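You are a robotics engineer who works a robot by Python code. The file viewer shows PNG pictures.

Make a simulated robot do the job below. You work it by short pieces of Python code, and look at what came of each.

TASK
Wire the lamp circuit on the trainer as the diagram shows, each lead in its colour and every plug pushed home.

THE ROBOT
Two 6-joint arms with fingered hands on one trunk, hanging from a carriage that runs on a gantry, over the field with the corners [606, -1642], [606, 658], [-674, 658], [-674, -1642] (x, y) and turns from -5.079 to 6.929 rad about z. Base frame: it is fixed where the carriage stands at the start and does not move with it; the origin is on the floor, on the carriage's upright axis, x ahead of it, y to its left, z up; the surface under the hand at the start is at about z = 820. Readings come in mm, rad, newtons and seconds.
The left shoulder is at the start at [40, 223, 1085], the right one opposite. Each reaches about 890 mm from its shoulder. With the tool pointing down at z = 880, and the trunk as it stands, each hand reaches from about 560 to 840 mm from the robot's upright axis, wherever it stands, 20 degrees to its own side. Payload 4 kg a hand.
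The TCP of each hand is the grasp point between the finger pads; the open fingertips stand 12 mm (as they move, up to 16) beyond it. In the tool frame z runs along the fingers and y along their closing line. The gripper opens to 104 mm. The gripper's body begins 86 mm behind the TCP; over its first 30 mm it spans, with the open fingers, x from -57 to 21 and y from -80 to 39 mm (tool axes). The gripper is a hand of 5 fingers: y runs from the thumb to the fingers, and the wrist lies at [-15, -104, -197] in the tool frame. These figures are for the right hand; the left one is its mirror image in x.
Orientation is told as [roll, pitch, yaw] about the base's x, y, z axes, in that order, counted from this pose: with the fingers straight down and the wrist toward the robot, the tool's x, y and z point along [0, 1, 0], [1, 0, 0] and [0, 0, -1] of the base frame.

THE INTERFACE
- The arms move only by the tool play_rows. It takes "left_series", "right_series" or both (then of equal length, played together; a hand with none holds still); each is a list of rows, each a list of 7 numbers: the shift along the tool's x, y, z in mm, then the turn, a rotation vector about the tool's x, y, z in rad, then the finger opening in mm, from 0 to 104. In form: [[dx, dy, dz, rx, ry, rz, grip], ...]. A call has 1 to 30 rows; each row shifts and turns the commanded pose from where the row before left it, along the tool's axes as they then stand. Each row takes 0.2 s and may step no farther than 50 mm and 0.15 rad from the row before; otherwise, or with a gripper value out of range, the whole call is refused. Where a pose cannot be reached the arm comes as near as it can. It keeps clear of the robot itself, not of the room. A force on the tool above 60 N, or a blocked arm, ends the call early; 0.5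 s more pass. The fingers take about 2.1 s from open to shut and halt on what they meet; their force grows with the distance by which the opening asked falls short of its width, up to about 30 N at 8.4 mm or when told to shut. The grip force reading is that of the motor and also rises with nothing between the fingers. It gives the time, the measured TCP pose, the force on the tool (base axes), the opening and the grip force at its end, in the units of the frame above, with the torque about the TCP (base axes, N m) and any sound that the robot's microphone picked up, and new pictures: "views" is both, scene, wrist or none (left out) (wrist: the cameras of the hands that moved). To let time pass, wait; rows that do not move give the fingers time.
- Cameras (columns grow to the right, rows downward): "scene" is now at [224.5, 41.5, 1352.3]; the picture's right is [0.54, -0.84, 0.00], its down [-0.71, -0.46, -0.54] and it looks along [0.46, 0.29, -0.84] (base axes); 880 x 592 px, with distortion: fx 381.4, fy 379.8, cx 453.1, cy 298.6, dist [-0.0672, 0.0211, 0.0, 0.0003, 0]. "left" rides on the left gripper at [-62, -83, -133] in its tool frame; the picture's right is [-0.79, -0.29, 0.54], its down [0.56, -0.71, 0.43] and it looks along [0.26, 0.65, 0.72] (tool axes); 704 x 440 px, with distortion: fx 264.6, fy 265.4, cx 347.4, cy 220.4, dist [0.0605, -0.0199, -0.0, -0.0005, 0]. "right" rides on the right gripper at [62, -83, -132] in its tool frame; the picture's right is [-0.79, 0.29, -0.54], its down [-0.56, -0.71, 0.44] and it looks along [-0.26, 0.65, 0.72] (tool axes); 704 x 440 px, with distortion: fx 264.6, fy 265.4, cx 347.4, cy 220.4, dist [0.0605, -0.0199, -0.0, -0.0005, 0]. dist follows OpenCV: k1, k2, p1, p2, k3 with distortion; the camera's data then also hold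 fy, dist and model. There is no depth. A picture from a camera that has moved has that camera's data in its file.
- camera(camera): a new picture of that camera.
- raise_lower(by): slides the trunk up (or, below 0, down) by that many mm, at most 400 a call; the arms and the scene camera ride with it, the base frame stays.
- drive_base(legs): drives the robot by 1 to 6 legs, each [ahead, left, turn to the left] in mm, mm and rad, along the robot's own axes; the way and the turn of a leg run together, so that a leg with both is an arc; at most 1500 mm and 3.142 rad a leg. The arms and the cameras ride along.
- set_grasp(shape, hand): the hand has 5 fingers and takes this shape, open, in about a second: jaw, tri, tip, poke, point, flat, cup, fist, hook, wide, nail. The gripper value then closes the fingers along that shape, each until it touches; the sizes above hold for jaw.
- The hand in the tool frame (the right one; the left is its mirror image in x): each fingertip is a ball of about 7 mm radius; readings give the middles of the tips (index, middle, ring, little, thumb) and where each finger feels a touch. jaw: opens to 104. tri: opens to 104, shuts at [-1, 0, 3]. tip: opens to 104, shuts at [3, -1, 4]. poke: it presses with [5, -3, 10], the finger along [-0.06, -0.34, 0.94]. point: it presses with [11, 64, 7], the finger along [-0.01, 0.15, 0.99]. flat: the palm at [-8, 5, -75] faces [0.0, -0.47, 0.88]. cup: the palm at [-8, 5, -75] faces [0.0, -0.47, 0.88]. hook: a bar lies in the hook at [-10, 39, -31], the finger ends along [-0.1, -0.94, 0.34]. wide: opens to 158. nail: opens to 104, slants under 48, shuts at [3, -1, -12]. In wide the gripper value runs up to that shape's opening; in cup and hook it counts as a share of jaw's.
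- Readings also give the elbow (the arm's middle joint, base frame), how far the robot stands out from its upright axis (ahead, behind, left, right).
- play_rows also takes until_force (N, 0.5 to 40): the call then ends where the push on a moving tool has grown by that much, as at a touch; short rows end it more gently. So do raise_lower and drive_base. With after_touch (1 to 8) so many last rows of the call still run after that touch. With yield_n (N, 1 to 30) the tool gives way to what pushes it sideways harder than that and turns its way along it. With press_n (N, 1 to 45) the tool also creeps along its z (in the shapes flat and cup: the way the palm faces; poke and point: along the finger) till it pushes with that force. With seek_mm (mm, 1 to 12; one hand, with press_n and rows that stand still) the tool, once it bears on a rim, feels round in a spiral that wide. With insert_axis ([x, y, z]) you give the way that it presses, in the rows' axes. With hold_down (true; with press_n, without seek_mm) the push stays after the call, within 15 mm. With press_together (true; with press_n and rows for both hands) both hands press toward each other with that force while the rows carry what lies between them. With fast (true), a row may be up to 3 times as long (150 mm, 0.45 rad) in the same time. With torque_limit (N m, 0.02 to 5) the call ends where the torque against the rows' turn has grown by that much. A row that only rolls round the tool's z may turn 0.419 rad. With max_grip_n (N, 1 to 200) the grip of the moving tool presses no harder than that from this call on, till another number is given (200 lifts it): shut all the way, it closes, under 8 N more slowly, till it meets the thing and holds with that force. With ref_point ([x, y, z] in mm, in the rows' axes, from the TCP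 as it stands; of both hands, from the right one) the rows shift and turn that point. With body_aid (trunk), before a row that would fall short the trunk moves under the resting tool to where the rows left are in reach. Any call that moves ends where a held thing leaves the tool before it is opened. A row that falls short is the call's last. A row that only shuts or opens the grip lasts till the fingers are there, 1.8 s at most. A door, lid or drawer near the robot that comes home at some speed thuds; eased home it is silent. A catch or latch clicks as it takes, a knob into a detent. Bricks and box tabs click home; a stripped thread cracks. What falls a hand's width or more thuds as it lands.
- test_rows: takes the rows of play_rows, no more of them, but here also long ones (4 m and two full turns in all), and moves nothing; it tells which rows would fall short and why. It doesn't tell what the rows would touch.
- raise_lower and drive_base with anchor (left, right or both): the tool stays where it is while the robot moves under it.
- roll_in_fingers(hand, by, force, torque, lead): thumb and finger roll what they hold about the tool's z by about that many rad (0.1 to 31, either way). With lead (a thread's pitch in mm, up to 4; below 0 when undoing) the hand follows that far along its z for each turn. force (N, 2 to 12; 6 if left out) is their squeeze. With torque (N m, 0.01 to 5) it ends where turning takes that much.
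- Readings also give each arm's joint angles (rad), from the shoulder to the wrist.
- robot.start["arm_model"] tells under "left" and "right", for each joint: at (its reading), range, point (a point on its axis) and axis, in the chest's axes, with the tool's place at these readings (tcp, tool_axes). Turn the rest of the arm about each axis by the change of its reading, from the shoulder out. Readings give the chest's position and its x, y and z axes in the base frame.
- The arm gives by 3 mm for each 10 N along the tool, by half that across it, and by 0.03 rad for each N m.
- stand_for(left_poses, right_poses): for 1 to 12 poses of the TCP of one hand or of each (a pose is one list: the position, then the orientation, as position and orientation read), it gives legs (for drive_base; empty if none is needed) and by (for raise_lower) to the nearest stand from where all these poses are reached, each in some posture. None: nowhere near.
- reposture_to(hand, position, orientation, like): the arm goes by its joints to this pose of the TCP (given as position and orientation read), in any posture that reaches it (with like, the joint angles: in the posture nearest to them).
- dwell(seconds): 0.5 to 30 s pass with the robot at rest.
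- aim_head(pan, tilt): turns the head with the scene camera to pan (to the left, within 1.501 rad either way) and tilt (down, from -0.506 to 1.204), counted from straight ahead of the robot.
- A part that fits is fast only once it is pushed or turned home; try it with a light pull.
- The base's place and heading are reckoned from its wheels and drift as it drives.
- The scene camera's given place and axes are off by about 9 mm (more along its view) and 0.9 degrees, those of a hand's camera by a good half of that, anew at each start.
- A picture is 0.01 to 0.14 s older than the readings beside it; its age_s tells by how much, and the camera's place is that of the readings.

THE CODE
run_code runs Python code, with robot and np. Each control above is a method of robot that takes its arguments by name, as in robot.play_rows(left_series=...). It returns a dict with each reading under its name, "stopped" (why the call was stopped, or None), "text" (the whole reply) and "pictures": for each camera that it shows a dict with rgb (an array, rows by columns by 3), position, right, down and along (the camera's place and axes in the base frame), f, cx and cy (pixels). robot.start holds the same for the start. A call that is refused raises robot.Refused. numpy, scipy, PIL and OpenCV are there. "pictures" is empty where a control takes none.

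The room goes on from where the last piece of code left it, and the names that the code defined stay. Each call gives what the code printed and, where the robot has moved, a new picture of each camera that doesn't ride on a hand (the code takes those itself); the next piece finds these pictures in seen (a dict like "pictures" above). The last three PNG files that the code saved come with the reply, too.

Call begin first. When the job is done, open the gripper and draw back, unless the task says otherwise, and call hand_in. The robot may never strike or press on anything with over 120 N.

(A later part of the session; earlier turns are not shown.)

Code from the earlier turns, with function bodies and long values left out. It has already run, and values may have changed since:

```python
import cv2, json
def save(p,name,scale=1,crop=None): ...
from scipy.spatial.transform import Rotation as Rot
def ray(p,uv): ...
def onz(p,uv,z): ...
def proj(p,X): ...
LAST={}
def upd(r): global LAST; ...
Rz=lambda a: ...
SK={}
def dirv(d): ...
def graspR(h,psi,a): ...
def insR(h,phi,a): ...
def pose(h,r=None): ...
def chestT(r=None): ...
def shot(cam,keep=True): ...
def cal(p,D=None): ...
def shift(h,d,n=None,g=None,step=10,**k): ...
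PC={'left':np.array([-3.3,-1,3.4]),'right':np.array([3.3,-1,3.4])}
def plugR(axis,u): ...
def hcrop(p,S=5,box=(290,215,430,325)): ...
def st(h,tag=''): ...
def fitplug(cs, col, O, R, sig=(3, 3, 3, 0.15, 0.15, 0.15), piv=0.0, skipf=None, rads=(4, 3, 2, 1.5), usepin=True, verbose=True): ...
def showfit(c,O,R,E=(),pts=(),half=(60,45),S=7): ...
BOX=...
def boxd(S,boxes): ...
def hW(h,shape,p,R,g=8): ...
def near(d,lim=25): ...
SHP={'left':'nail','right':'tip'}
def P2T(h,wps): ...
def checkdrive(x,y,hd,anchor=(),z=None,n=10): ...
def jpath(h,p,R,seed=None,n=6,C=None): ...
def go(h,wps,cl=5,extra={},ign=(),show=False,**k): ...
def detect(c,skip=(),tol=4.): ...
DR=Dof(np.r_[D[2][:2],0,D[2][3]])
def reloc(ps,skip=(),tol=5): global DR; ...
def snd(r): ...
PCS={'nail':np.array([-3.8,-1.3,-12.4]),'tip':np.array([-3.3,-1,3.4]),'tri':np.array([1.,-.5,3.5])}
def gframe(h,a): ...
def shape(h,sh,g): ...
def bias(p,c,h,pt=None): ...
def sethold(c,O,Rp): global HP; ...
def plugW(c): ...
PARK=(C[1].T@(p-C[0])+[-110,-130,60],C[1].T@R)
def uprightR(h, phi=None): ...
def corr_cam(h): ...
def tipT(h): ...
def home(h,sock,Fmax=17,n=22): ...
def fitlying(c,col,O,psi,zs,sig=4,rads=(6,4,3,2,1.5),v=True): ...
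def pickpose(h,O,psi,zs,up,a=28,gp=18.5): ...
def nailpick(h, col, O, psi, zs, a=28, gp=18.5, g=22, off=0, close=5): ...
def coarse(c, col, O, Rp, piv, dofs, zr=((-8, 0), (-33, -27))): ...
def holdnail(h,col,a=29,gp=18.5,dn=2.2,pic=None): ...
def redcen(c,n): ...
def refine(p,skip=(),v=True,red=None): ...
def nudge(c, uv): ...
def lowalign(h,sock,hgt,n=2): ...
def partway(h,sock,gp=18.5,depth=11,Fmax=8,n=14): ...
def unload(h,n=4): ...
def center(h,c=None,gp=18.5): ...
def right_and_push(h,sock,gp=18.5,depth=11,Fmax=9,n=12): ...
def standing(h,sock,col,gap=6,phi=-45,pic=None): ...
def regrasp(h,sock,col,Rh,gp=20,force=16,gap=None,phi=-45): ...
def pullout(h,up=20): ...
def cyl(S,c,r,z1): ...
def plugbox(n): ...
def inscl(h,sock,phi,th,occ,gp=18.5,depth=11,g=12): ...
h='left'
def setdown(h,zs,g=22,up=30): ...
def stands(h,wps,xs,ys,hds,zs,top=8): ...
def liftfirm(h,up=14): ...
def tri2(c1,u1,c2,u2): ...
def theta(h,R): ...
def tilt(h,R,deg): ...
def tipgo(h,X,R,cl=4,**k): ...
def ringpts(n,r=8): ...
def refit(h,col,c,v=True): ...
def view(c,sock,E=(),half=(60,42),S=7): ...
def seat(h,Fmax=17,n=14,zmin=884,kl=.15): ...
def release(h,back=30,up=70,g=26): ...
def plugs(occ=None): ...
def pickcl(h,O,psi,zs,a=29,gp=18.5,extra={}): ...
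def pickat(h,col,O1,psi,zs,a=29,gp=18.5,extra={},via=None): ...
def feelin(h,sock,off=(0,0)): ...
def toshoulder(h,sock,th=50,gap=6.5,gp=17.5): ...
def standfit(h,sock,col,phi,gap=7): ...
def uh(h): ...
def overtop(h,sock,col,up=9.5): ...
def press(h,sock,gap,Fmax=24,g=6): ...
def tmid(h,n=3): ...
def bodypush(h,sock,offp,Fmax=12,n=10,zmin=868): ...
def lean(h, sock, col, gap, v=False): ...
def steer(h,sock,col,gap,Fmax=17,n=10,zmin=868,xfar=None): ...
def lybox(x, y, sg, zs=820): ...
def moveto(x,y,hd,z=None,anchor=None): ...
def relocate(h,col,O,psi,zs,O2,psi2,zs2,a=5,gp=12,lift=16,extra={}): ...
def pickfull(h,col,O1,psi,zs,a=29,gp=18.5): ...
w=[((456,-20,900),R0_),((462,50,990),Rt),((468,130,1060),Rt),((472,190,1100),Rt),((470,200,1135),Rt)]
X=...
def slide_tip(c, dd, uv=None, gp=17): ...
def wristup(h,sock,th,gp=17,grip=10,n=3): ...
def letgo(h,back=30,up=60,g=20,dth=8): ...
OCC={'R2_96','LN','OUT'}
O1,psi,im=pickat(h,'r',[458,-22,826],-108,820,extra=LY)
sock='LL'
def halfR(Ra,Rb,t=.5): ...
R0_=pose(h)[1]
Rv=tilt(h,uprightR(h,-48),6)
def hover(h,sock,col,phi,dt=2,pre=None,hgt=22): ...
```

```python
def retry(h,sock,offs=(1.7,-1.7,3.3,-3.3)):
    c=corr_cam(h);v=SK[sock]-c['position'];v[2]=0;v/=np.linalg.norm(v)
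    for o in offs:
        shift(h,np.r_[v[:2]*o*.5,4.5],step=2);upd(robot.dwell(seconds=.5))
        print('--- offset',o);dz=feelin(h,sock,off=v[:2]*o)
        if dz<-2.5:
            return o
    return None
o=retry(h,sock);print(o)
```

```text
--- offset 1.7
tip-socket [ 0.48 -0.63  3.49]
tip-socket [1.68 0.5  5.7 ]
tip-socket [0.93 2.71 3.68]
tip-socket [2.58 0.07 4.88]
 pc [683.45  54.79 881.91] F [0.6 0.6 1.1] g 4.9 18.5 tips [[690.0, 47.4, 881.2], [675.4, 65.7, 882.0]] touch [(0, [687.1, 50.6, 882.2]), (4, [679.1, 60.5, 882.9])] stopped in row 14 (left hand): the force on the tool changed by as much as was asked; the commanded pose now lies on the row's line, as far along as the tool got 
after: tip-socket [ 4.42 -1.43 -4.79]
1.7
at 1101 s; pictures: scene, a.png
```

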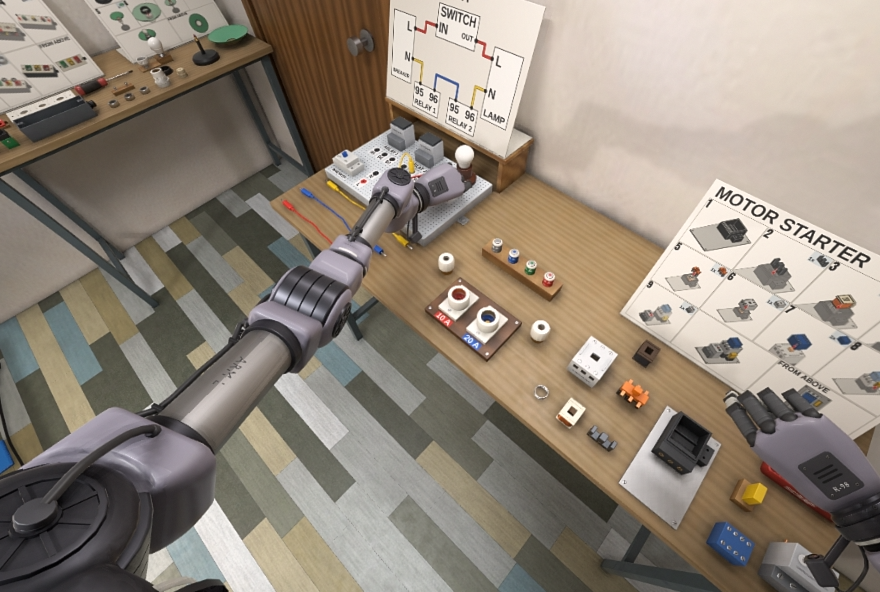

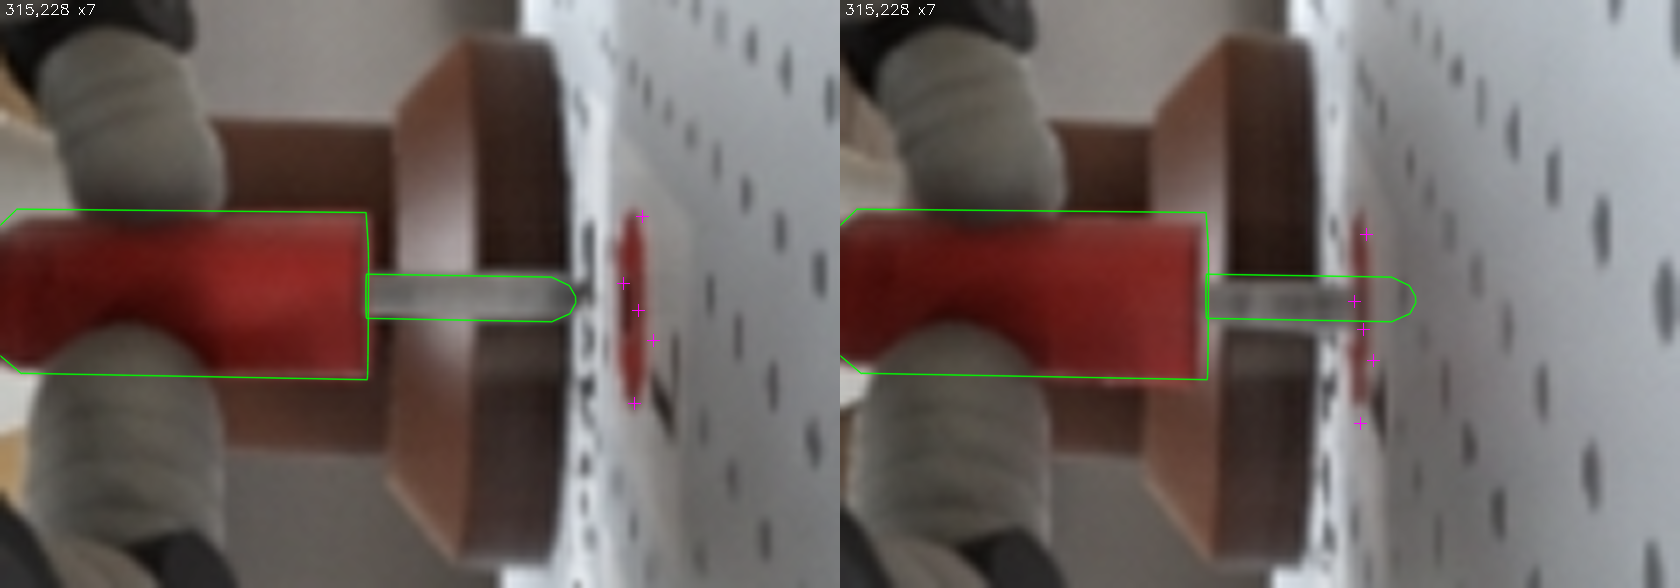

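```python
def lean(h,sock,col,gap,v=False):
    u=uh(h);phi=np.degrees(np.arctan2(u[1],u[0]));a=shot(h);c=refine(a,OCC|{sock},v=False)
    O,Rp=coarse(c,col,SK[sock]+[0,0,gap],plugR((0,0,-1),dirv(phi)),gap+8,[(0,[-1.5,0,1.5]),(2,np.arange(-5,5.1,.7)),(4,np.radians([-6,-3,0,3,6]))],zr=((-14,0),))
    g=O[2]-SK[sock][2];red=col=='r'
    O,Rp,Es=fitplug([c],col,O,Rp,sig=(1.2,.1,2,.005,.06,.2),piv=g+8,usepin=False,skipf=lambda X,k:X[2]<-33 or (red and g<4 and X[2]>-3),rads=(2.5,2,1.5),verbose=False)
    return -33*(Rp[:,2]@u),O[2]-SK[sock][2],(c,O,Rp,Es[0])
def localfix(h,sock,along=0):
    global DR
    a=shot(h);c=refine(a,OCC,v=False,red=sock if sock in('L','IN','OUT','LL') else None);b=bias(a,c,h);v=SK[sock]-c['position'];v[2]=0;v/=np.linalg.norm(v)
    b[2]=0;b-=v*along;print('local fix',b);DR=[DR[0],DR[1]+b]
localfix(h,sock,1.2);print(center(h,gp=19)-SK[sock])
wristup(h,sock,37,gp=19,grip=14,n=2)
heard,gap,im=steer(h,sock,'r',11,Fmax=15,n=16,zmin=860);save(im,'a.png');st(h)
p,R=pose(h);print(near(boxd(hW(h,'nail',p,R),{**BOX,**plugs()}),20))
```

```text
local fix [-1.15 -0.35  0.  ]
[ 3.04  1.2  31.34]
   [-0.1 -0.8 30.3] th 34 [ 1.9 -0.3  2.6] 4.8 
   [ 0.9  1.2 29.7] th 38 [ 2.8 -1.2  4. ] 5.0 
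  lean 2.1 gap 12.0 -> [-1.7 -2.4 31. ] Fu 4.9 Ffar 1.5 Fz 1.1 4.1 30.2 
  lean 1.8 gap 10.7 -> [-1.5 -1.6 30.8] Fu 6.1 Ffar 0.8 Fz 3.8 4.1 30.0 
  lean 1.5 gap 12.4 -> [-1.  -1.3 30.2] Fu 5.8 Ffar 1.1 Fz 4.5 4.1 30.2 
  lean 0.5 gap 10.8 -> [-0.7 -1.4 26.9] Fu 6.6 Ffar 1.3 Fz 2.6 4.1 30.0 
  lean 0.4 gap 8.5 -> [ 0.1 -1.2 24.5] Fu 6.7 Ffar 0.9 Fz 3.5 4.1 29.7 
  lean 0.4 gap 7.4 -> [ 0.3 -1.1 24.1] Fu 6.0 Ffar -1.9 Fz 5.9 4.3 30.2 
  lean 0.5 gap 7.5 -> [ 0.2 -1.  24. ] Fu 6.9 Ffar -1.3 Fz 7.5 4.3 30.1 
  lean 0.6 gap 8.1 -> [-1.1  0.5 24.5] Fu 6.8 Ffar -3.0 Fz 11.5 5.1 29.5 
  lean 0.8 gap 8.7 -> [-1.2  0.8 24.1] Fu 7.5 Ffar -3.0 Fz 12.8 5.5 29.9 
  lean 0.3 gap 8.6 -> [-1.3  0.  23. ] Fu 7.5 Ffar -1.0 Fz 12.9 5.5 30.1 
  lean -0.1 gap 7.7 -> [-2.   0.3 23.5] Fu 7.5 Ffar -2.0 Fz 14.2 5.5 30.3 
  lean -0.4 gap 5.8 -> [-0.3 -0.9 21.6] Fu 6.9 Ffar 0.8 Fz 12.0 5.5 29.4 
  lean 0.4 gap 6.0 -> [-2.2  0.2 16.7] Fu 7.6 Ffar 2.0 Fz 8.4 5.2 29.8 ['heard: snap']
  lean -0.0 gap 0.5 -> [-1.  -0.  17.1] Fu 6.4 Ffar -1.8 Fz 12.2 5.3 30.2 
end lean 0.0 gap -0.7
 pc [680.22  55.13 867.45] F [ 2.96 -5.98 12.25] g 5.3 30.2 tips [[687.7, 47.6, 865.5], [673.8, 64.0, 871.4]] touch [(0, [685.8, 49.1, 866.6]), (4, [676.4, 60.1, 870.4])]  
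{'board': 9, 'pLN': 10, 'pOUT': 19}
at 1122 s; pictures: scene, a.png
```

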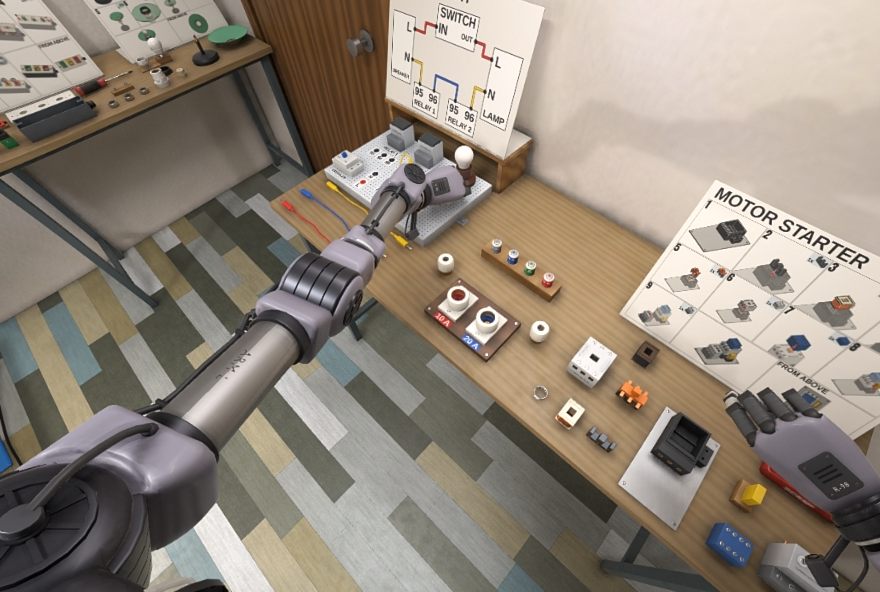

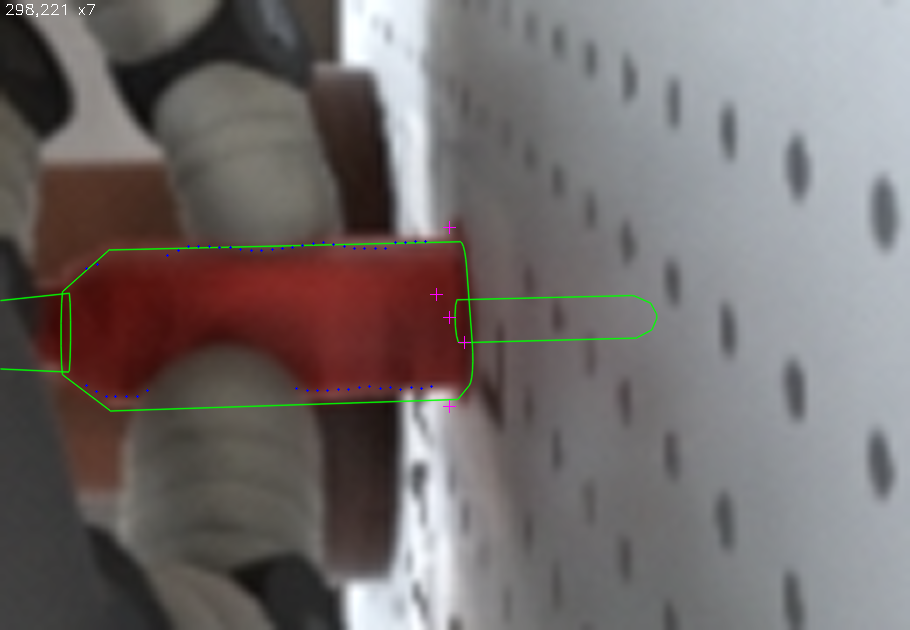

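```python
letgo(h,back=40,up=15,dth=6);OCC={'R2_96','LN','OUT','LL'}
r=shift(h,(-10,-45,35),step=5,until_force=2.5);st(h,str(snd(r)))
upd(robot.dwell(seconds=.5));a=shot(h);save(a,'a.png',2)
```

```text
open pc [676.86  54.78 868.66] F [-2.16  0.08  0.51] g 21.2 0.0 tips [[689.5, 41.2, 869.6], [663.9, 68.1, 867.8]] touch None  
1 pc [670.47  49.77 868.48] F [-0.15 -0.05 -0.3 ] g 21.2 0.0 tips [[683.1, 36.2, 869.4], [657.6, 63.1, 867.6]] touch None  
away [] pc [644.74  28.7  898.33] F [ 0.4  1.1 -0.2] g 21.2 0.0 tips [[657.5, 15.2, 899.2], [631.8, 42.0, 897.6]] touch None  
[] pc [636.13 -17.42 930.92] F [-0.3 -1.  -0.2] g 21.2 0.2 tips [[648.9, -30.9, 931.7], [623.2, -4.2, 930.2]] touch None
at 1137 s; pictures: scene, a.png
```

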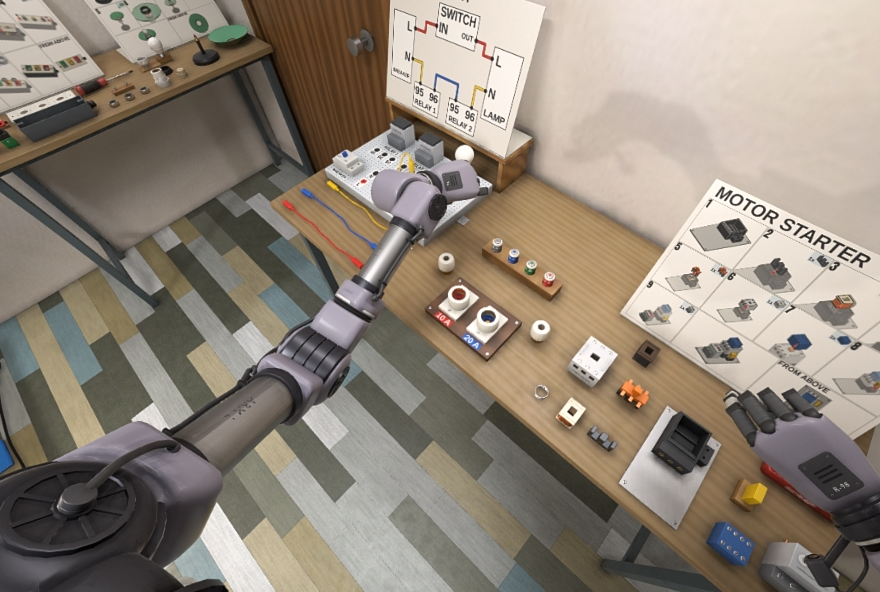

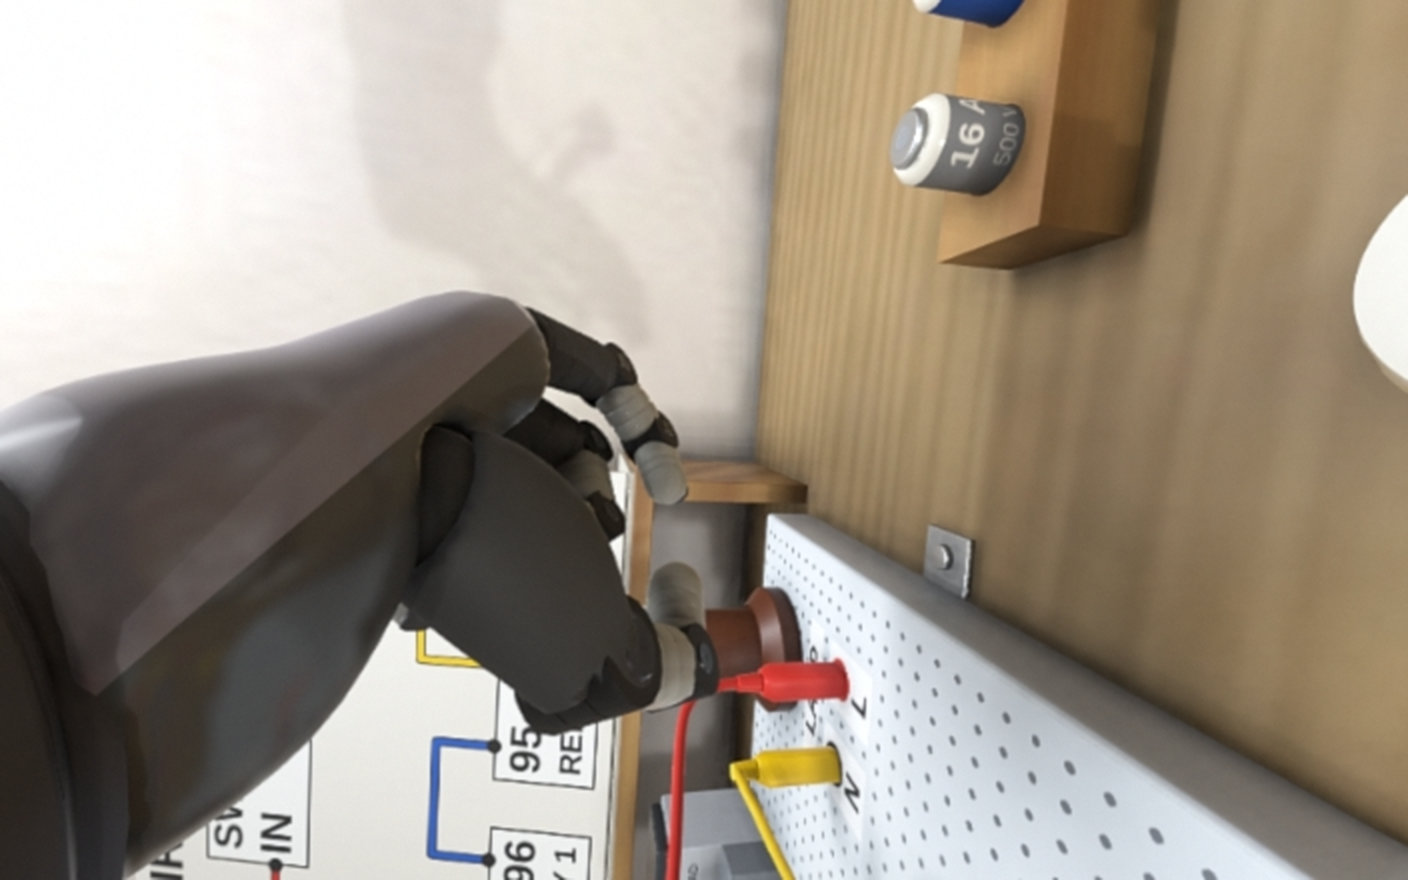

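```python
go(h,P2T(h,[((610,-30,1030),tilt(h,pose(h)[1],15)),((480,120,1060),graspR(h,-95,10))]),cl=10,show=True,extra=plugs())
upd(robot.dwell(seconds=.5));a=shot(h);s=shot('scene');reloc([s,a],OCC);save(a,'a.png',2);save(s,'s.png',5,(260,100,520,300))
for sock,occ,ph in [('R2_95',['R2_96'],(35,45,55,65)),('R1_96',['R2_96','R2_95'],(45,55,65,75)),('R1_95',['R1_96','R2_95'],(35,45,55,65)),('N',['R1_96','R2_95','R1_95'],(45,60,75,90)),('IN',['N','R2_95','R2_96'],(45,60,75,90,105)),('L',['N','IN'],(60,75,90,105))]:
    for phi in ph:print('R',sock,phi,[inscl('right',sock,phi,th,occ,depth=d_,g=8) for th,d_ in ((31,5),(37,18))])
for sock,occ,ph in [('R1_96',['R2_96','R2_95'],(-40,-50,-60)),('N',['R1_96','R2_95','R1_95'],(-35,-50,-65)),('IN',['N','R2_95','R2_96'],(-45,-60,-75,-90)),('L',['N','IN'],(-45,-60,-75,-90))]:
    for phi in ph:print('L',sock,phi,[inscl('left',sock,phi,th,occ,depth=d_,g=8) for th,d_ in ((31,5),(37,18))])
```

```text
ok  m0.72 e0.000 sv0.42 [ 0.7  0.4  1.4  0.6 -1.3 -0.9] {}
ok  m0.49 e0.000 sv0.28 [ 0.7  0.9  1.3  1.  -1.5 -0. ] {}
drift [0.14 0.47] 0.03 [8, 2] res 0.28 0.07
R R2_95 35 [{'board': 4, 'pR2_96': 10, 'brk2': 11, 'brk': 12, 'r1a': 17}, {'board': 7, 'pR2_96': 10, 'brk2': 11, 'r1a': 11, 'brk': 12}]
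R R2_95 45 [{'pR2_96': 7, 'board': 9}, {'pR2_96': 7, 'board': 10, 'r1a': 13}]
R R2_95 55 [{'pR2_96': 4, 'board': 13}, {'pR2_96': 4, 'board': 10, 'r1a': 17}]
R R2_95 65 [{'pR2_96': 1, 'board': 14}, {'pR2_96': 1, 'board': 10}]
R R1_96 45 [{'lever': 7, 'board': 9, 'r1a': 12, 'brk2': 12}, {'lever': 4, 'brk2': 8, 'r1a': 10, 'board': 10, 'brk': 17}]
R R1_96 55 [{'lever': 6, 'brk2': 11, 'board': 13, 'r1a': 16}, {'lever': 3, 'brk2': 7, 'board': 10, 'r1a': 14, 'brk': 16}]
R R1_96 65 [{'lever': 12, 'brk2': 12, 'board': 14}, {'brk2': 8, 'lever': 10, 'board': 10, 'brk': 17}]
R R1_96 75 [{'board': 11, 'lever': 15, 'brk2': 17}, {'board': 10, 'brk2': 14, 'lever': 15}]
R R1_95 35 [{'pR1_96': 10, 'brk2': 14, 'lever': 18}, {'pR1_96': 10, 'board': 10, 'brk2': 10, 'lever': 16, 'brk': 17}]
R R1_95 45 [{'pR1_96': 7, 'board': 9, 'lever': 11, 'brk2': 12}, {'pR1_96': 7, 'brk2': 8, 'lever': 9, 'board': 10, 'brk': 17}]
R R1_95 55 [{'pR1_96': 4, 'lever': 8, 'brk2': 11, 'board': 13}, {'lever': 3, 'pR1_96': 4, 'brk2': 7, 'board': 10, 'brk': 16}]
R R1_95 65 [{'pR1_96': 1, 'lever': 6, 'brk2': 11, 'board': 14}, {'pR1_96': 1, 'lever': 2, 'brk2': 6, 'board': 10, 'brk': 17}]
R N 45 [{'lever': 8, 'brk2': 14}, {'lever': 5, 'brk2': 6, 'board': 10, 'brk': 17}]
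R N 60 [{'brk2': 9, 'lever': 11}, {'brk2': 1, 'lever': 8, 'board': 10, 'brk': 11}]
R N 75 [{'brk2': 5, 'brk': 14, 'lever': 15}, {'brk2': -1, 'brk': 6, 'board': 10, 'lever': 15}]
R N 90 [{'brk2': 4, 'brk': 10, 'lever': 17}, {'brk2': -6, 'brk': -1, 'board': 10, 'lever': 17}]
R IN 45 [{'pN': -3, 'sw': 9}, {'pN': -5, 'sw': 5, 'board': 10}]
R IN 60 [{'pN': -4, 'sw': 5, 'rocker': 12}, {'pN': -4, 'sw': -4, 'board': 10, 'rocker': 12}]
R IN 75 [{'sw': 3, 'rocker': 4, 'pN': 7}, {'sw': -9, 'rocker': 4, 'pN': 6, 'board': 10}]
R IN 90 [{'rocker': 1, 'sw': 3, 'pN': 15}, {'sw': -9, 'rocker': -3, 'board': 10, 'pN': 15}]
R IN 105 [{'rocker': -1, 'sw': 3}, {'rocker': -9, 'sw': -9, 'board': 10}]
R L 60 [{'brk2': 4, 'brk': 10, 'lever': 14}, {'brk2': -6, 'brk': -2, 'board': 10, 'lever': 13}]
R L 75 [{'brk2': 3, 'brk': 8, 'lever': 15}, {'brk2': -7, 'brk': -2, 'board': 10, 'lever': 15}]
R L 90 [{'brk2': 4, 'brk': 8, 'pIN': 18}, {'brk2': -4, 'brk': -2, 'board': 10, 'pIN': 18}]
R L 105 [{'brk': 9, 'brk2': 9, 'pIN': 10}, {'brk': -1, 'brk2': 6, 'pIN': 10, 'board': 10}]
L R1_96 -40 [{'board': 6, 'pR2_95': 8, 'r1a': 11, 'brk2': 16}, {'pR2_95': 4, 'r1a': 7, 'board': 9, 'brk2': 13, 'brk': 17}]
L R1_96 -50 [{'pR2_95': 11, 'board': 11, 'brk2': 14, 'r1a': 14}, {'brk2': 9, 'pR2_95': 10, 'board': 10, 'r1a': 12, 'brk': 16}]
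L R1_96 -60 [{'brk2': 12, 'board': 14, 'pR2_95': 14}, {'brk2': 7, 'board': 10, 'pR2_95': 13, 'lever': 14, 'r1a': 17, 'brk': 17}]
L N -35 [{'brk': 15}, {'board': 10, 'brk': 12}]
L N -50 [{'brk': 8, 'brk2': 16}, {'brk': 4, 'board': 10, 'brk2': 16}]
L N -65 [{'brk': 4, 'brk2': 10}, {'brk': -2, 'brk2': 10, 'board': 10}]
L IN -45 [{'sw': 11, 'rocker': 11}, {'sw': 0, 'rocker': 2, 'board': 10}]
L IN -60 [{'rocker': 6, 'sw': 9}, {'rocker': -3, 'sw': -1, 'board': 10}]
L IN -75 [{'rocker': 5, 'sw': 8}, {'rocker': -4, 'sw': -3, 'board': 10}]
L IN -90 [{'rocker': 6, 'sw': 8, 'pN': 16}, {'sw': -4, 'rocker': -4, 'board': 10, 'pN': 16}]
L L -45 [{'pIN': -2, 'pN': 13, 'brk': 18}, {'pIN': -4, 'board': 10, 'pN': 12, 'brk': 15}]
L L -60 [{'pIN': -2, 'brk': 12, 'brk2': 16}, {'pIN': -3, 'brk': 8, 'board': 10, 'brk2': 16}]
L L -75 [{'brk': 5, 'brk2': 8, 'pIN': 8}, {'brk': -1, 'pIN': 8, 'brk2': 8, 'board': 10}]
L L -90 [{'brk': 2, 'brk2': 2, 'pIN': 17}, {'brk': -9, 'brk2': 2, 'board': 10, 'pIN': 16}]
at 1141 s; pictures: scene, a.png, s.png
```

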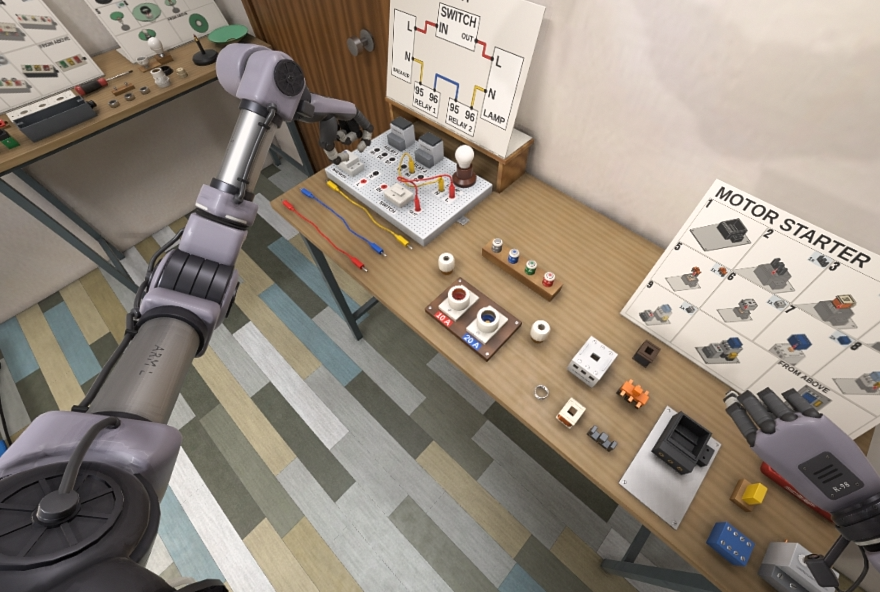

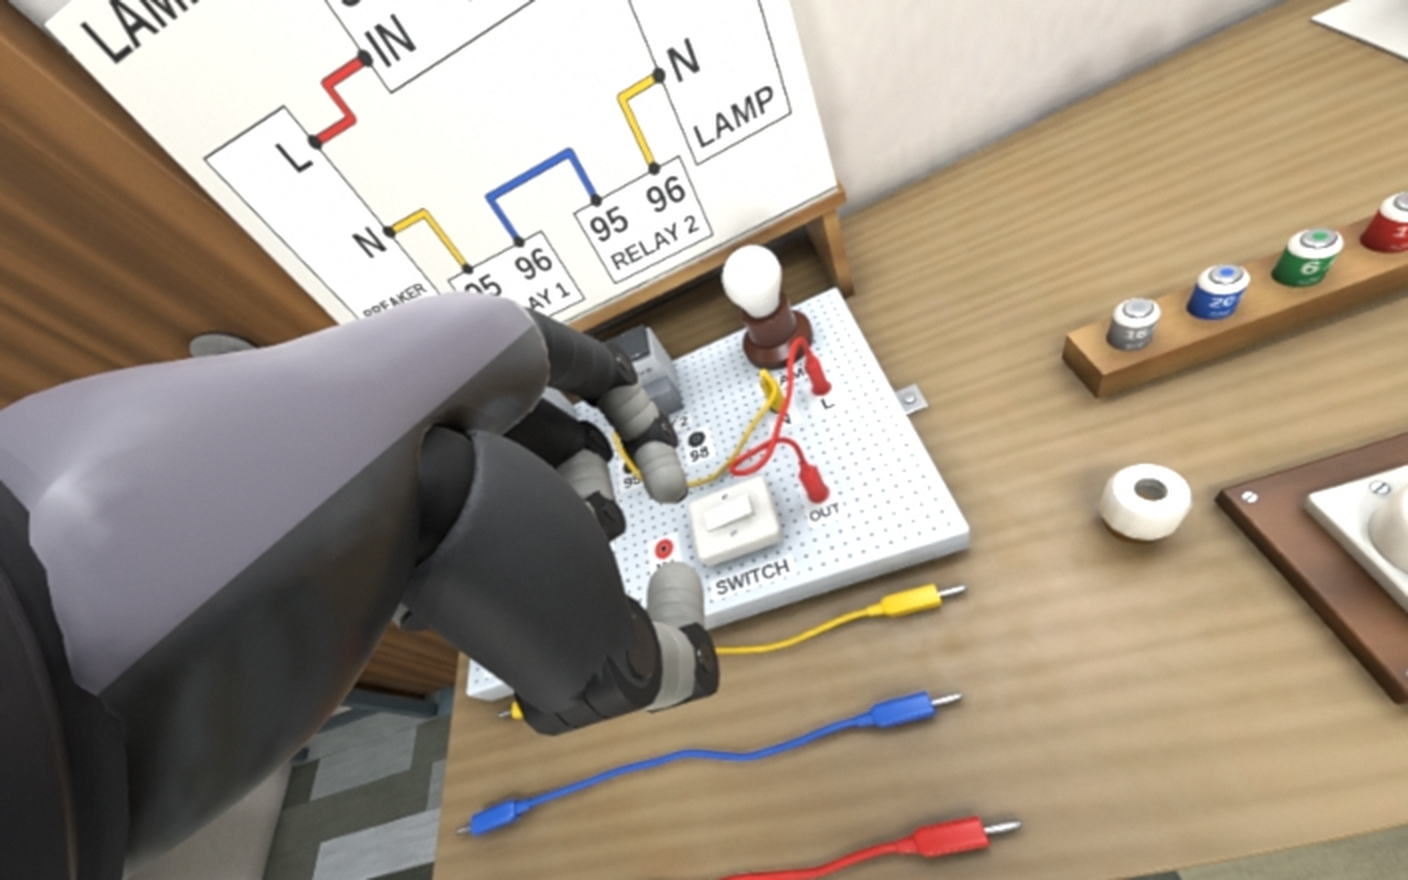

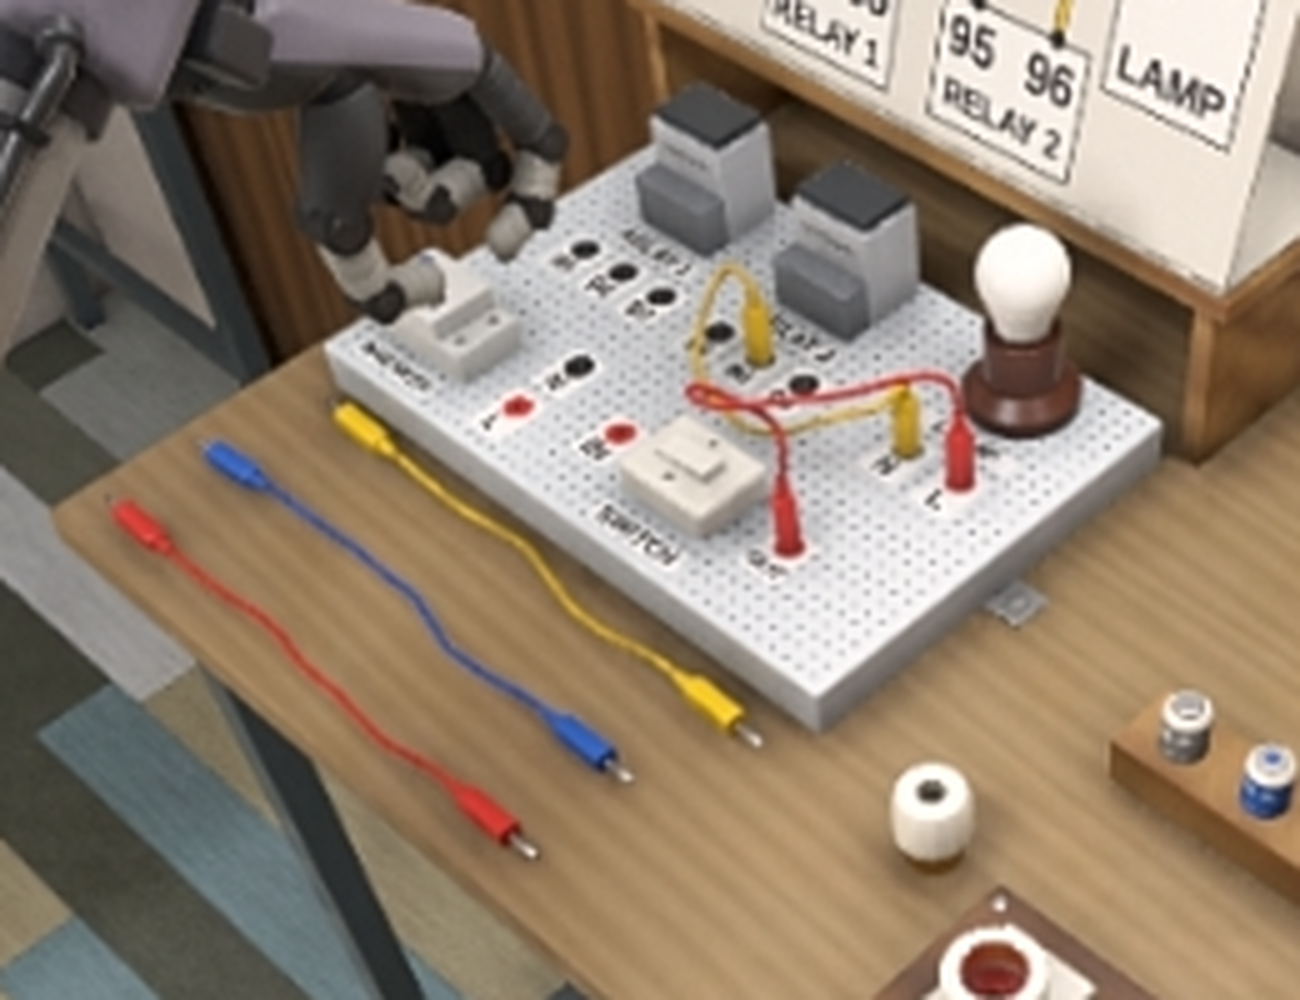

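```python
r=upd(robot.aim_head(pan=1.35,tilt=.75));s=shot('scene');save(s,'s.png',2);cs=cal(s)
print(cs['position'])
for phi in (75,85,95,105):print('R R1_96',phi,[inscl('right','R1_96',phi,th,['R2_95','R2_96'],depth=d_,g=8,gp=20) for th,d_ in ((31,5),(37,18))])
SHP['right']='nail';PC['right']=PCS['nail']*[-1,1,1]
LY={}
for n,(x,y,sg) in {'y1R':(511,39.5,-1),'y1L':(520,358.5,1),'r2L':(397,388.5,1),'r2R':(397,69,-1)}.items(): LY[n],LY[n+'p']=lybox(x,y,sg)
print(pickcl('right',[455,388,826],90,820,29,extra=LY),pickcl('right',[455,388,826],90,820,0,12,extra=LY))
hr='right'
W=[pickpose(hr,np.array([455,388,826.]),90,820,0,29),((500,200,1125),Rz(20)@graspR(hr,90,19)),((580,220,1110),insR(hr,45,35)),(SK['R2_95']+[0,0,30],insR(hr,45,31)),(SK['R2_95']+[0,0,20],insR(hr,45,38))]
cf=stands(hr,W,[-200,-140,-80,-20,40],[400,480,560,640],[0,15,30],[1220,1300],6)
SHP['right']='tip';PC['right']=PCS['tip']*[-1,1,1]
```

```text
[ 124.45 -402.89 1528.98]
R R1_96 75 [{'board': 13, 'lever': 16}, {'board': 12, 'brk2': 15, 'lever': 15}]
R R1_96 85 [{'board': 8}, {'board': 11}]
R R1_96 95 [{'board': 5}, {'board': 8}]
R R1_96 105 [{'sw': -1, 'board': 5, 'rocker': 14, 'pR2_95': 14}, {'sw': 0, 'board': 8, 'rocker': 14, 'pR2_95': 14}]
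{'table': 0, 'r2L': 2, 'y1L': 6, 'y1Lp': 11, 'r2Lp': 14, 'board': 21} {'table': -1, 'r2L': 1, 'r2Lp': 8, 'y1L': 13, 'y1Lp': 14, 'board': 21}
(-140, 640, 15, 1220) m [0.65 0.45 0.71 0.87 0.88] sv [0.41 0.18 0.29 0.17 0.23] q5 [0.7 1.4 0.4 0.1 0.3] q6 [-1.  -1.6 -1.  -0.3 -0.4]
(-140, 560, 15, 1220) m [0.62 0.4  0.65 0.73 0.74] sv [0.45 0.22 0.39 0.17 0.24] q5 [ 0.4  1.3  0.2 -0.2 -0. ] q6 [-1.2 -1.6 -1.2 -0.4 -0.5]
(-20, 640, 0, 1300) m [0.65 0.51 0.51 0.58 0.6 ] sv [0.45 0.25 0.4  0.15 0.22] q5 [0.5 1.3 0.2 0.1 0.2] q6 [-1.1 -1.5 -1.1 -0.3 -0.4]
(-20, 640, 0, 1220) m [0.45 0.28 0.45 0.61 0.63] sv [0.4  0.26 0.35 0.28 0.33] q5 [0.5 1.3 0.3 0.1 0.2] q6 [-1.3 -1.7 -1.3 -0.5 -0.6]
(-80, 480, 15, 1220) m [0.45 0.42 0.41 0.59 0.6 ] sv [0.42 0.11 0.37 0.24 0.3 ] q5 [ 0.1  1.3 -0.1 -0.4 -0.3] q6 [-1.3 -1.4 -1.4 -0.5 -0.6]
(-20, 560, 0, 1300) m [0.37 0.35 0.46 0.43 0.44] sv [0.47 0.29 0.43 0.11 0.2 ] q5 [ 0.3  1.1  0.  -0.3 -0.1] q6 [-1.2 -1.7 -1.2 -0.3 -0.4]
at 1142 s; pictures: scene, s.png
```

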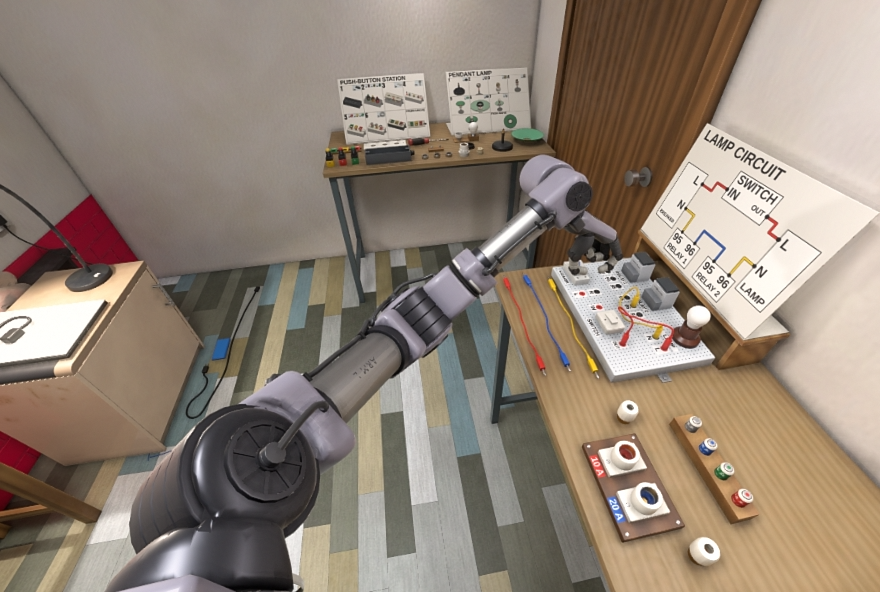

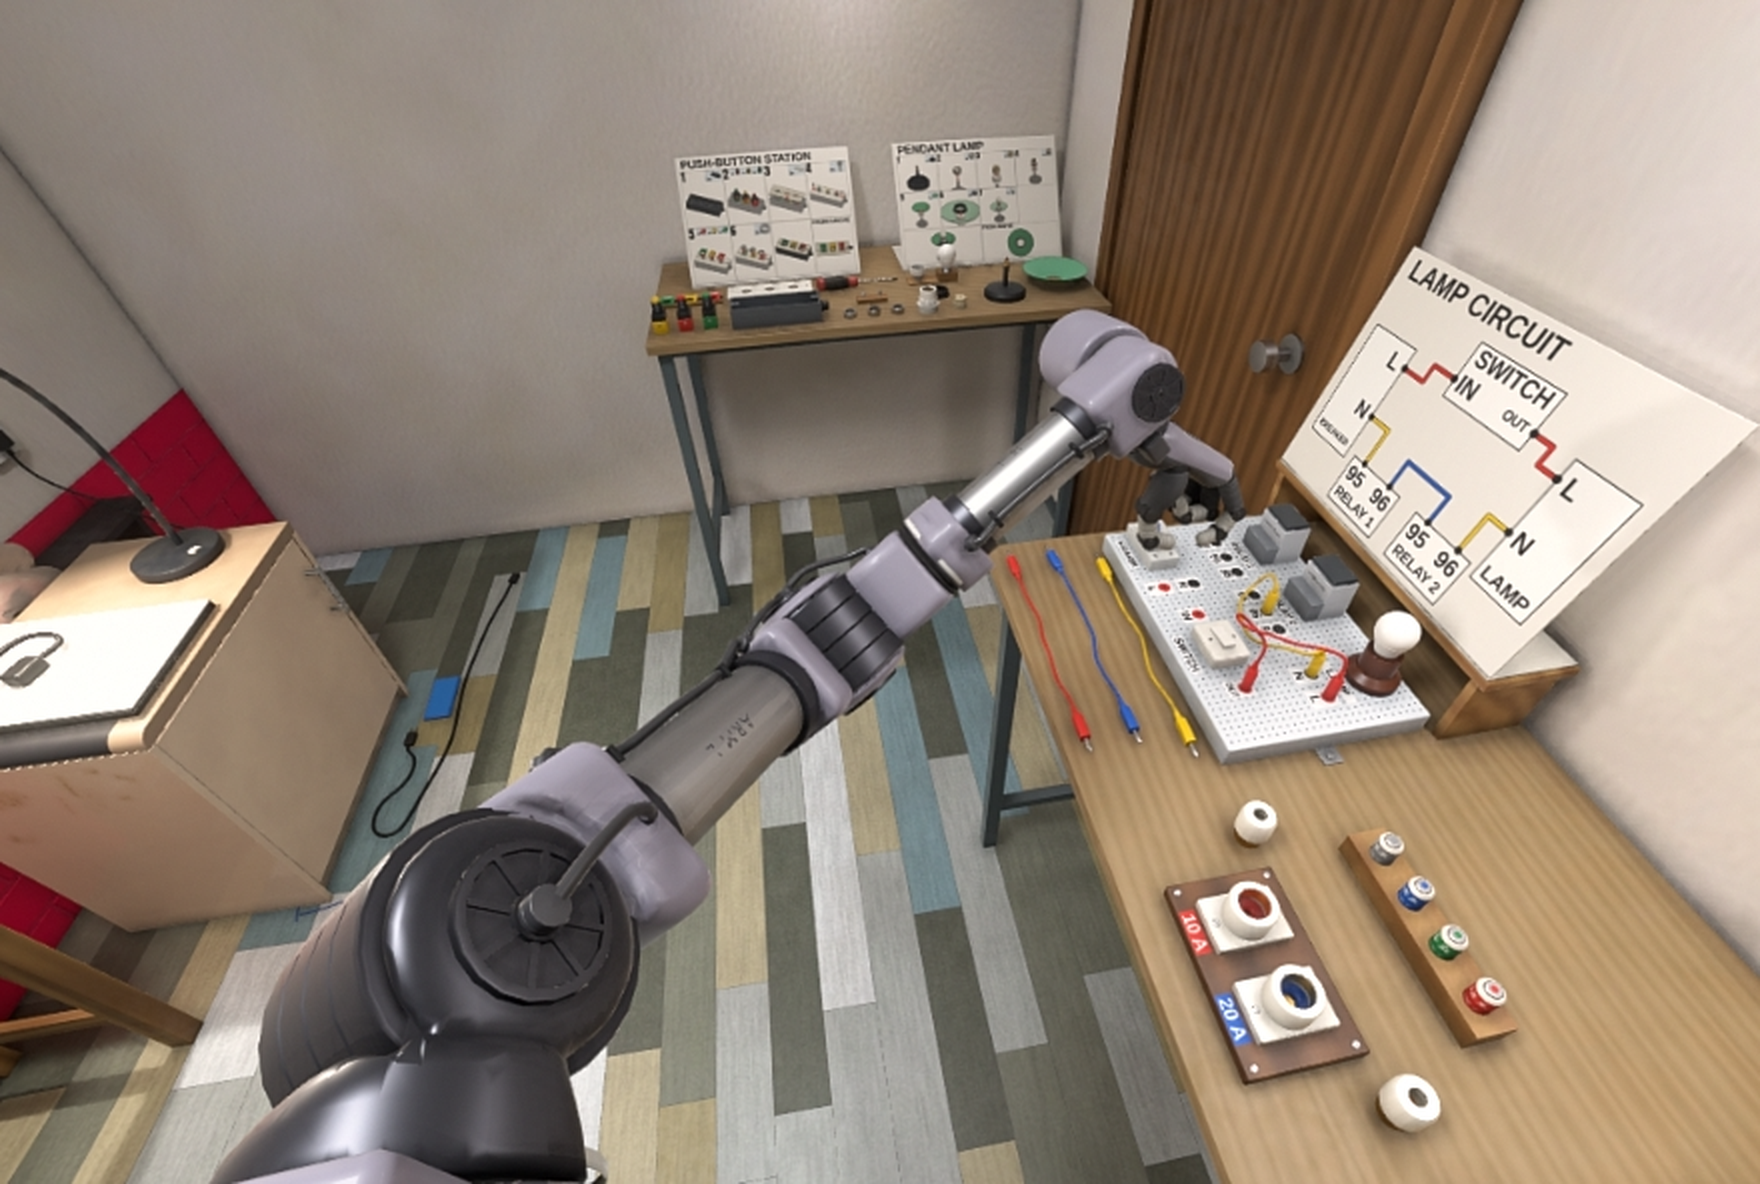

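```python
def vert(c,uvtop,xy):
    v=ray(c,uvtop);o=c['position'];t=((np.array(xy[:2])-o[:2])@v[:2])/(v[:2]@v[:2]);return o+v*t
leg=onz(cs,(361,302),0);print('leg',leg,'top',vert(cs,(332,177),leg))
zt=vert(cs,(332,175),leg)[2];print(onz(cs,(325,176),zt),onz(cs,(555,154),zt),onz(cs,(331,132),zt))
c1=onz(cs,(203,347),0);c2=onz(cs,(165,448),0);print('cab',c1,c2,vert(cs,(143,261),c1),vert(cs,(68,376),c2))
print('wall',onz(cs,(300,266),0),onz(cs,(450,243),0),'door',onz(cs,(534,267),0))
v=ray(cs,(632,178));o=cs['position'];print('knob',o+v*(800-o[0])/v[0])
print([l for l in r['text'].split('\n') if 'stands out' in l or 'ahead' in l])
print(PARK, pose('right')[0], LAST['right_joint angles'])
```

```text
leg [-160.37 1272.57    0.  ] top [-152.92 1273.81  778.3 ]
[-181.65 1271.02  787.54] [ 900.27 1290.74  787.54] [-195.2  1843.84  787.54]
cab [-1005.81  1075.38     0.  ] [-1002.69   503.39     0.  ] [-1002.22  1078.11   579.11] [-1014.61   488.15   554.06]
wall [-563.78 1697.93    0.  ] [ 448.06 1762.46    0.  ] door [ 933.16 1397.87    0.  ]
knob [ 800.    524.22 1034.31]
['stands out: [626.0, 94.0, 677.0, 400.0]']
(array([ 575.04, -151.79, -220.3 ]), array([[-0.64, -0.21,  0.74],
       [ 0.21,  0.88,  0.43],
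       [-0.74,  0.43, -0.51]])) [ 526.64 -620.49 1019.1 ] [0.319, 0.335, 0.0, 2.002, 1.408, -1.196, -1.531]
at 1142 s; pictures: none, as the robot has not moved
```

```python
BOX['far']=(-250,950,1200,1900,0,1150);BOX['cab']=(-1800,-850,300,1200,0,1300);BOX['knob']=(770,900,460,590,970,1100);BOX['arch']=(570,700,40,180,850,945)
C=chestT();hd=np.degrees(np.arctan2(C[1][1,0],C[1][0,0]))
def park(h):
    C=chestT();hd=np.degrees(np.arctan2(C[1][1,0],C[1][0,0]));sg=1 if h=='left' else -1
    X=C[0]+C[1]@[520,sg*300,-170];X[2]=max(X[2],1060);return X,Rz(hd)@graspR(h,-90*sg,5)
go(h,P2T(h,[park(h)]),cl=20,show=True,extra=plugs())
h='right';shape(h,'nail',22)
X,R=park(h);w=jpath(h,X-R@PC[h],R,n=5)
go(h,w,cl=20,show=True)
upd(robot.aim_head(pan=-.55,tilt=1.0))
print(checkdrive(-140,600,15,z=1225))
```

```text
BAD m0.00 e0.094 sv0.28 [ 0.6  0.1  2.1  0.1 -2.   0.3] {}
BAD m0.00 e0.094 sv0.28 [ 0.6  0.1  2.1  0.1 -2.   0.3] {}
Traceback (most recent call last):
  File "code173", line 6, in <module>
    go(h,P2T(h,[park(h)]),cl=20,show=True,extra=plugs())
    ~~^^^^^^^^^^^^^^^^^^^^^^^^^^^^^^^^^^^^^^^^^^^^^^^^^^
  File "code45", line 13, in go
    check(h,wps,extra,ign=ign);raise RuntimeError('path not ok')
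                               ^^^^^^^^^^^^^^^^^^^^^^^^^^^^^^^^^
RuntimeError: path not ok
at 1142 s; pictures: none, as the robot has not moved
```

```python
M_=np.diag([1,-1,1.]);PARKS={'right':PARK,'left':(M_@PARK[0]+[0,60,0],M_@PARK[1]@np.diag([-1,1,1.]))}
def parkT(h):
    C=chestT();p=C[0]+C[1]@PARKS[h][0];p[2]=max(p[2],1050);return p,C[1]@PARKS[h][1]
h='left';p,R=parkT(h);go(h,jpath(h,p,R,n=5),cl=20,show=True,extra=plugs())
h='right';shape(h,'nail',22)
upd(robot.aim_head(pan=-.55,tilt=1.0))
print(pose('right')[0],pose('left')[0],checkdrive(-140,600,15,z=1240))
```

```text
ok  m0.52 e0.000 sv0.29 [ 0.7  0.8  1.5  1.1 -1.4 -0.3] {}
ok  m0.60 e0.000 sv0.34 [ 0.6  0.8  1.6  1.2 -1.4 -0.6] {}
ok  m0.68 e0.000 sv0.38 [ 0.5  0.7  1.7  1.4 -1.3 -0.9] {}
ok  m0.68 e0.000 sv0.41 [ 0.4  0.6  1.8  1.5 -1.2 -1.2] {}
ok  m0.55 e0.000 sv0.38 [ 0.4  0.6  2.   1.7 -1.1 -1.5] {}
drive ok margin 9.00 {'l:far': 53}
[ 526.54 -620.49 1019.1 ] [ 508.22 -260.31 1048.6 ] True
at 1154 s; pictures: scene
```

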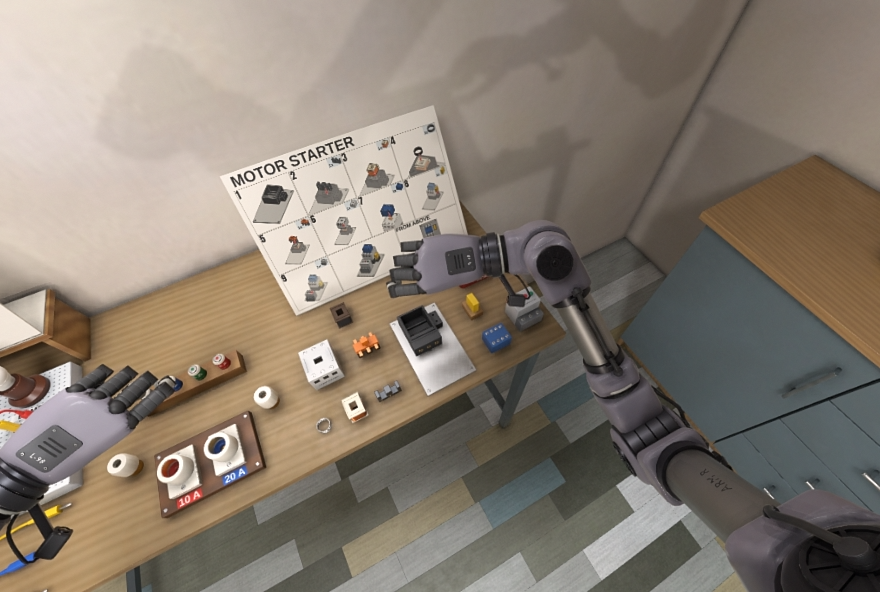

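```python
moveto(-140,600,15,1235)
upd(robot.aim_head(pan=-.65,tilt=1.0))
s=shot('scene');a=shot('right')
cs=cal(s);im=np.asarray(s['rgb']).copy()
for n in SK:cv2.drawMarker(im,tuple(np.round(proj(cs,SK[n])[0]).astype(int).tolist()),(255,0,255),cv2.MARKER_CROSS,5,1)
save(im,'s.png',2);save(a,'a.png',1.3);print(len(detect(cs,OCC,8)),len(detect(cal(a),OCC,8)))
```

```text
drive ok margin 9.00 {'l:far': 53}
base [-156.61  606.19 1241.1 ] 16.3 None
[-156.71  606.39 1241.  ]
6 0
at 1161 s; pictures: scene, s.png, a.png
```

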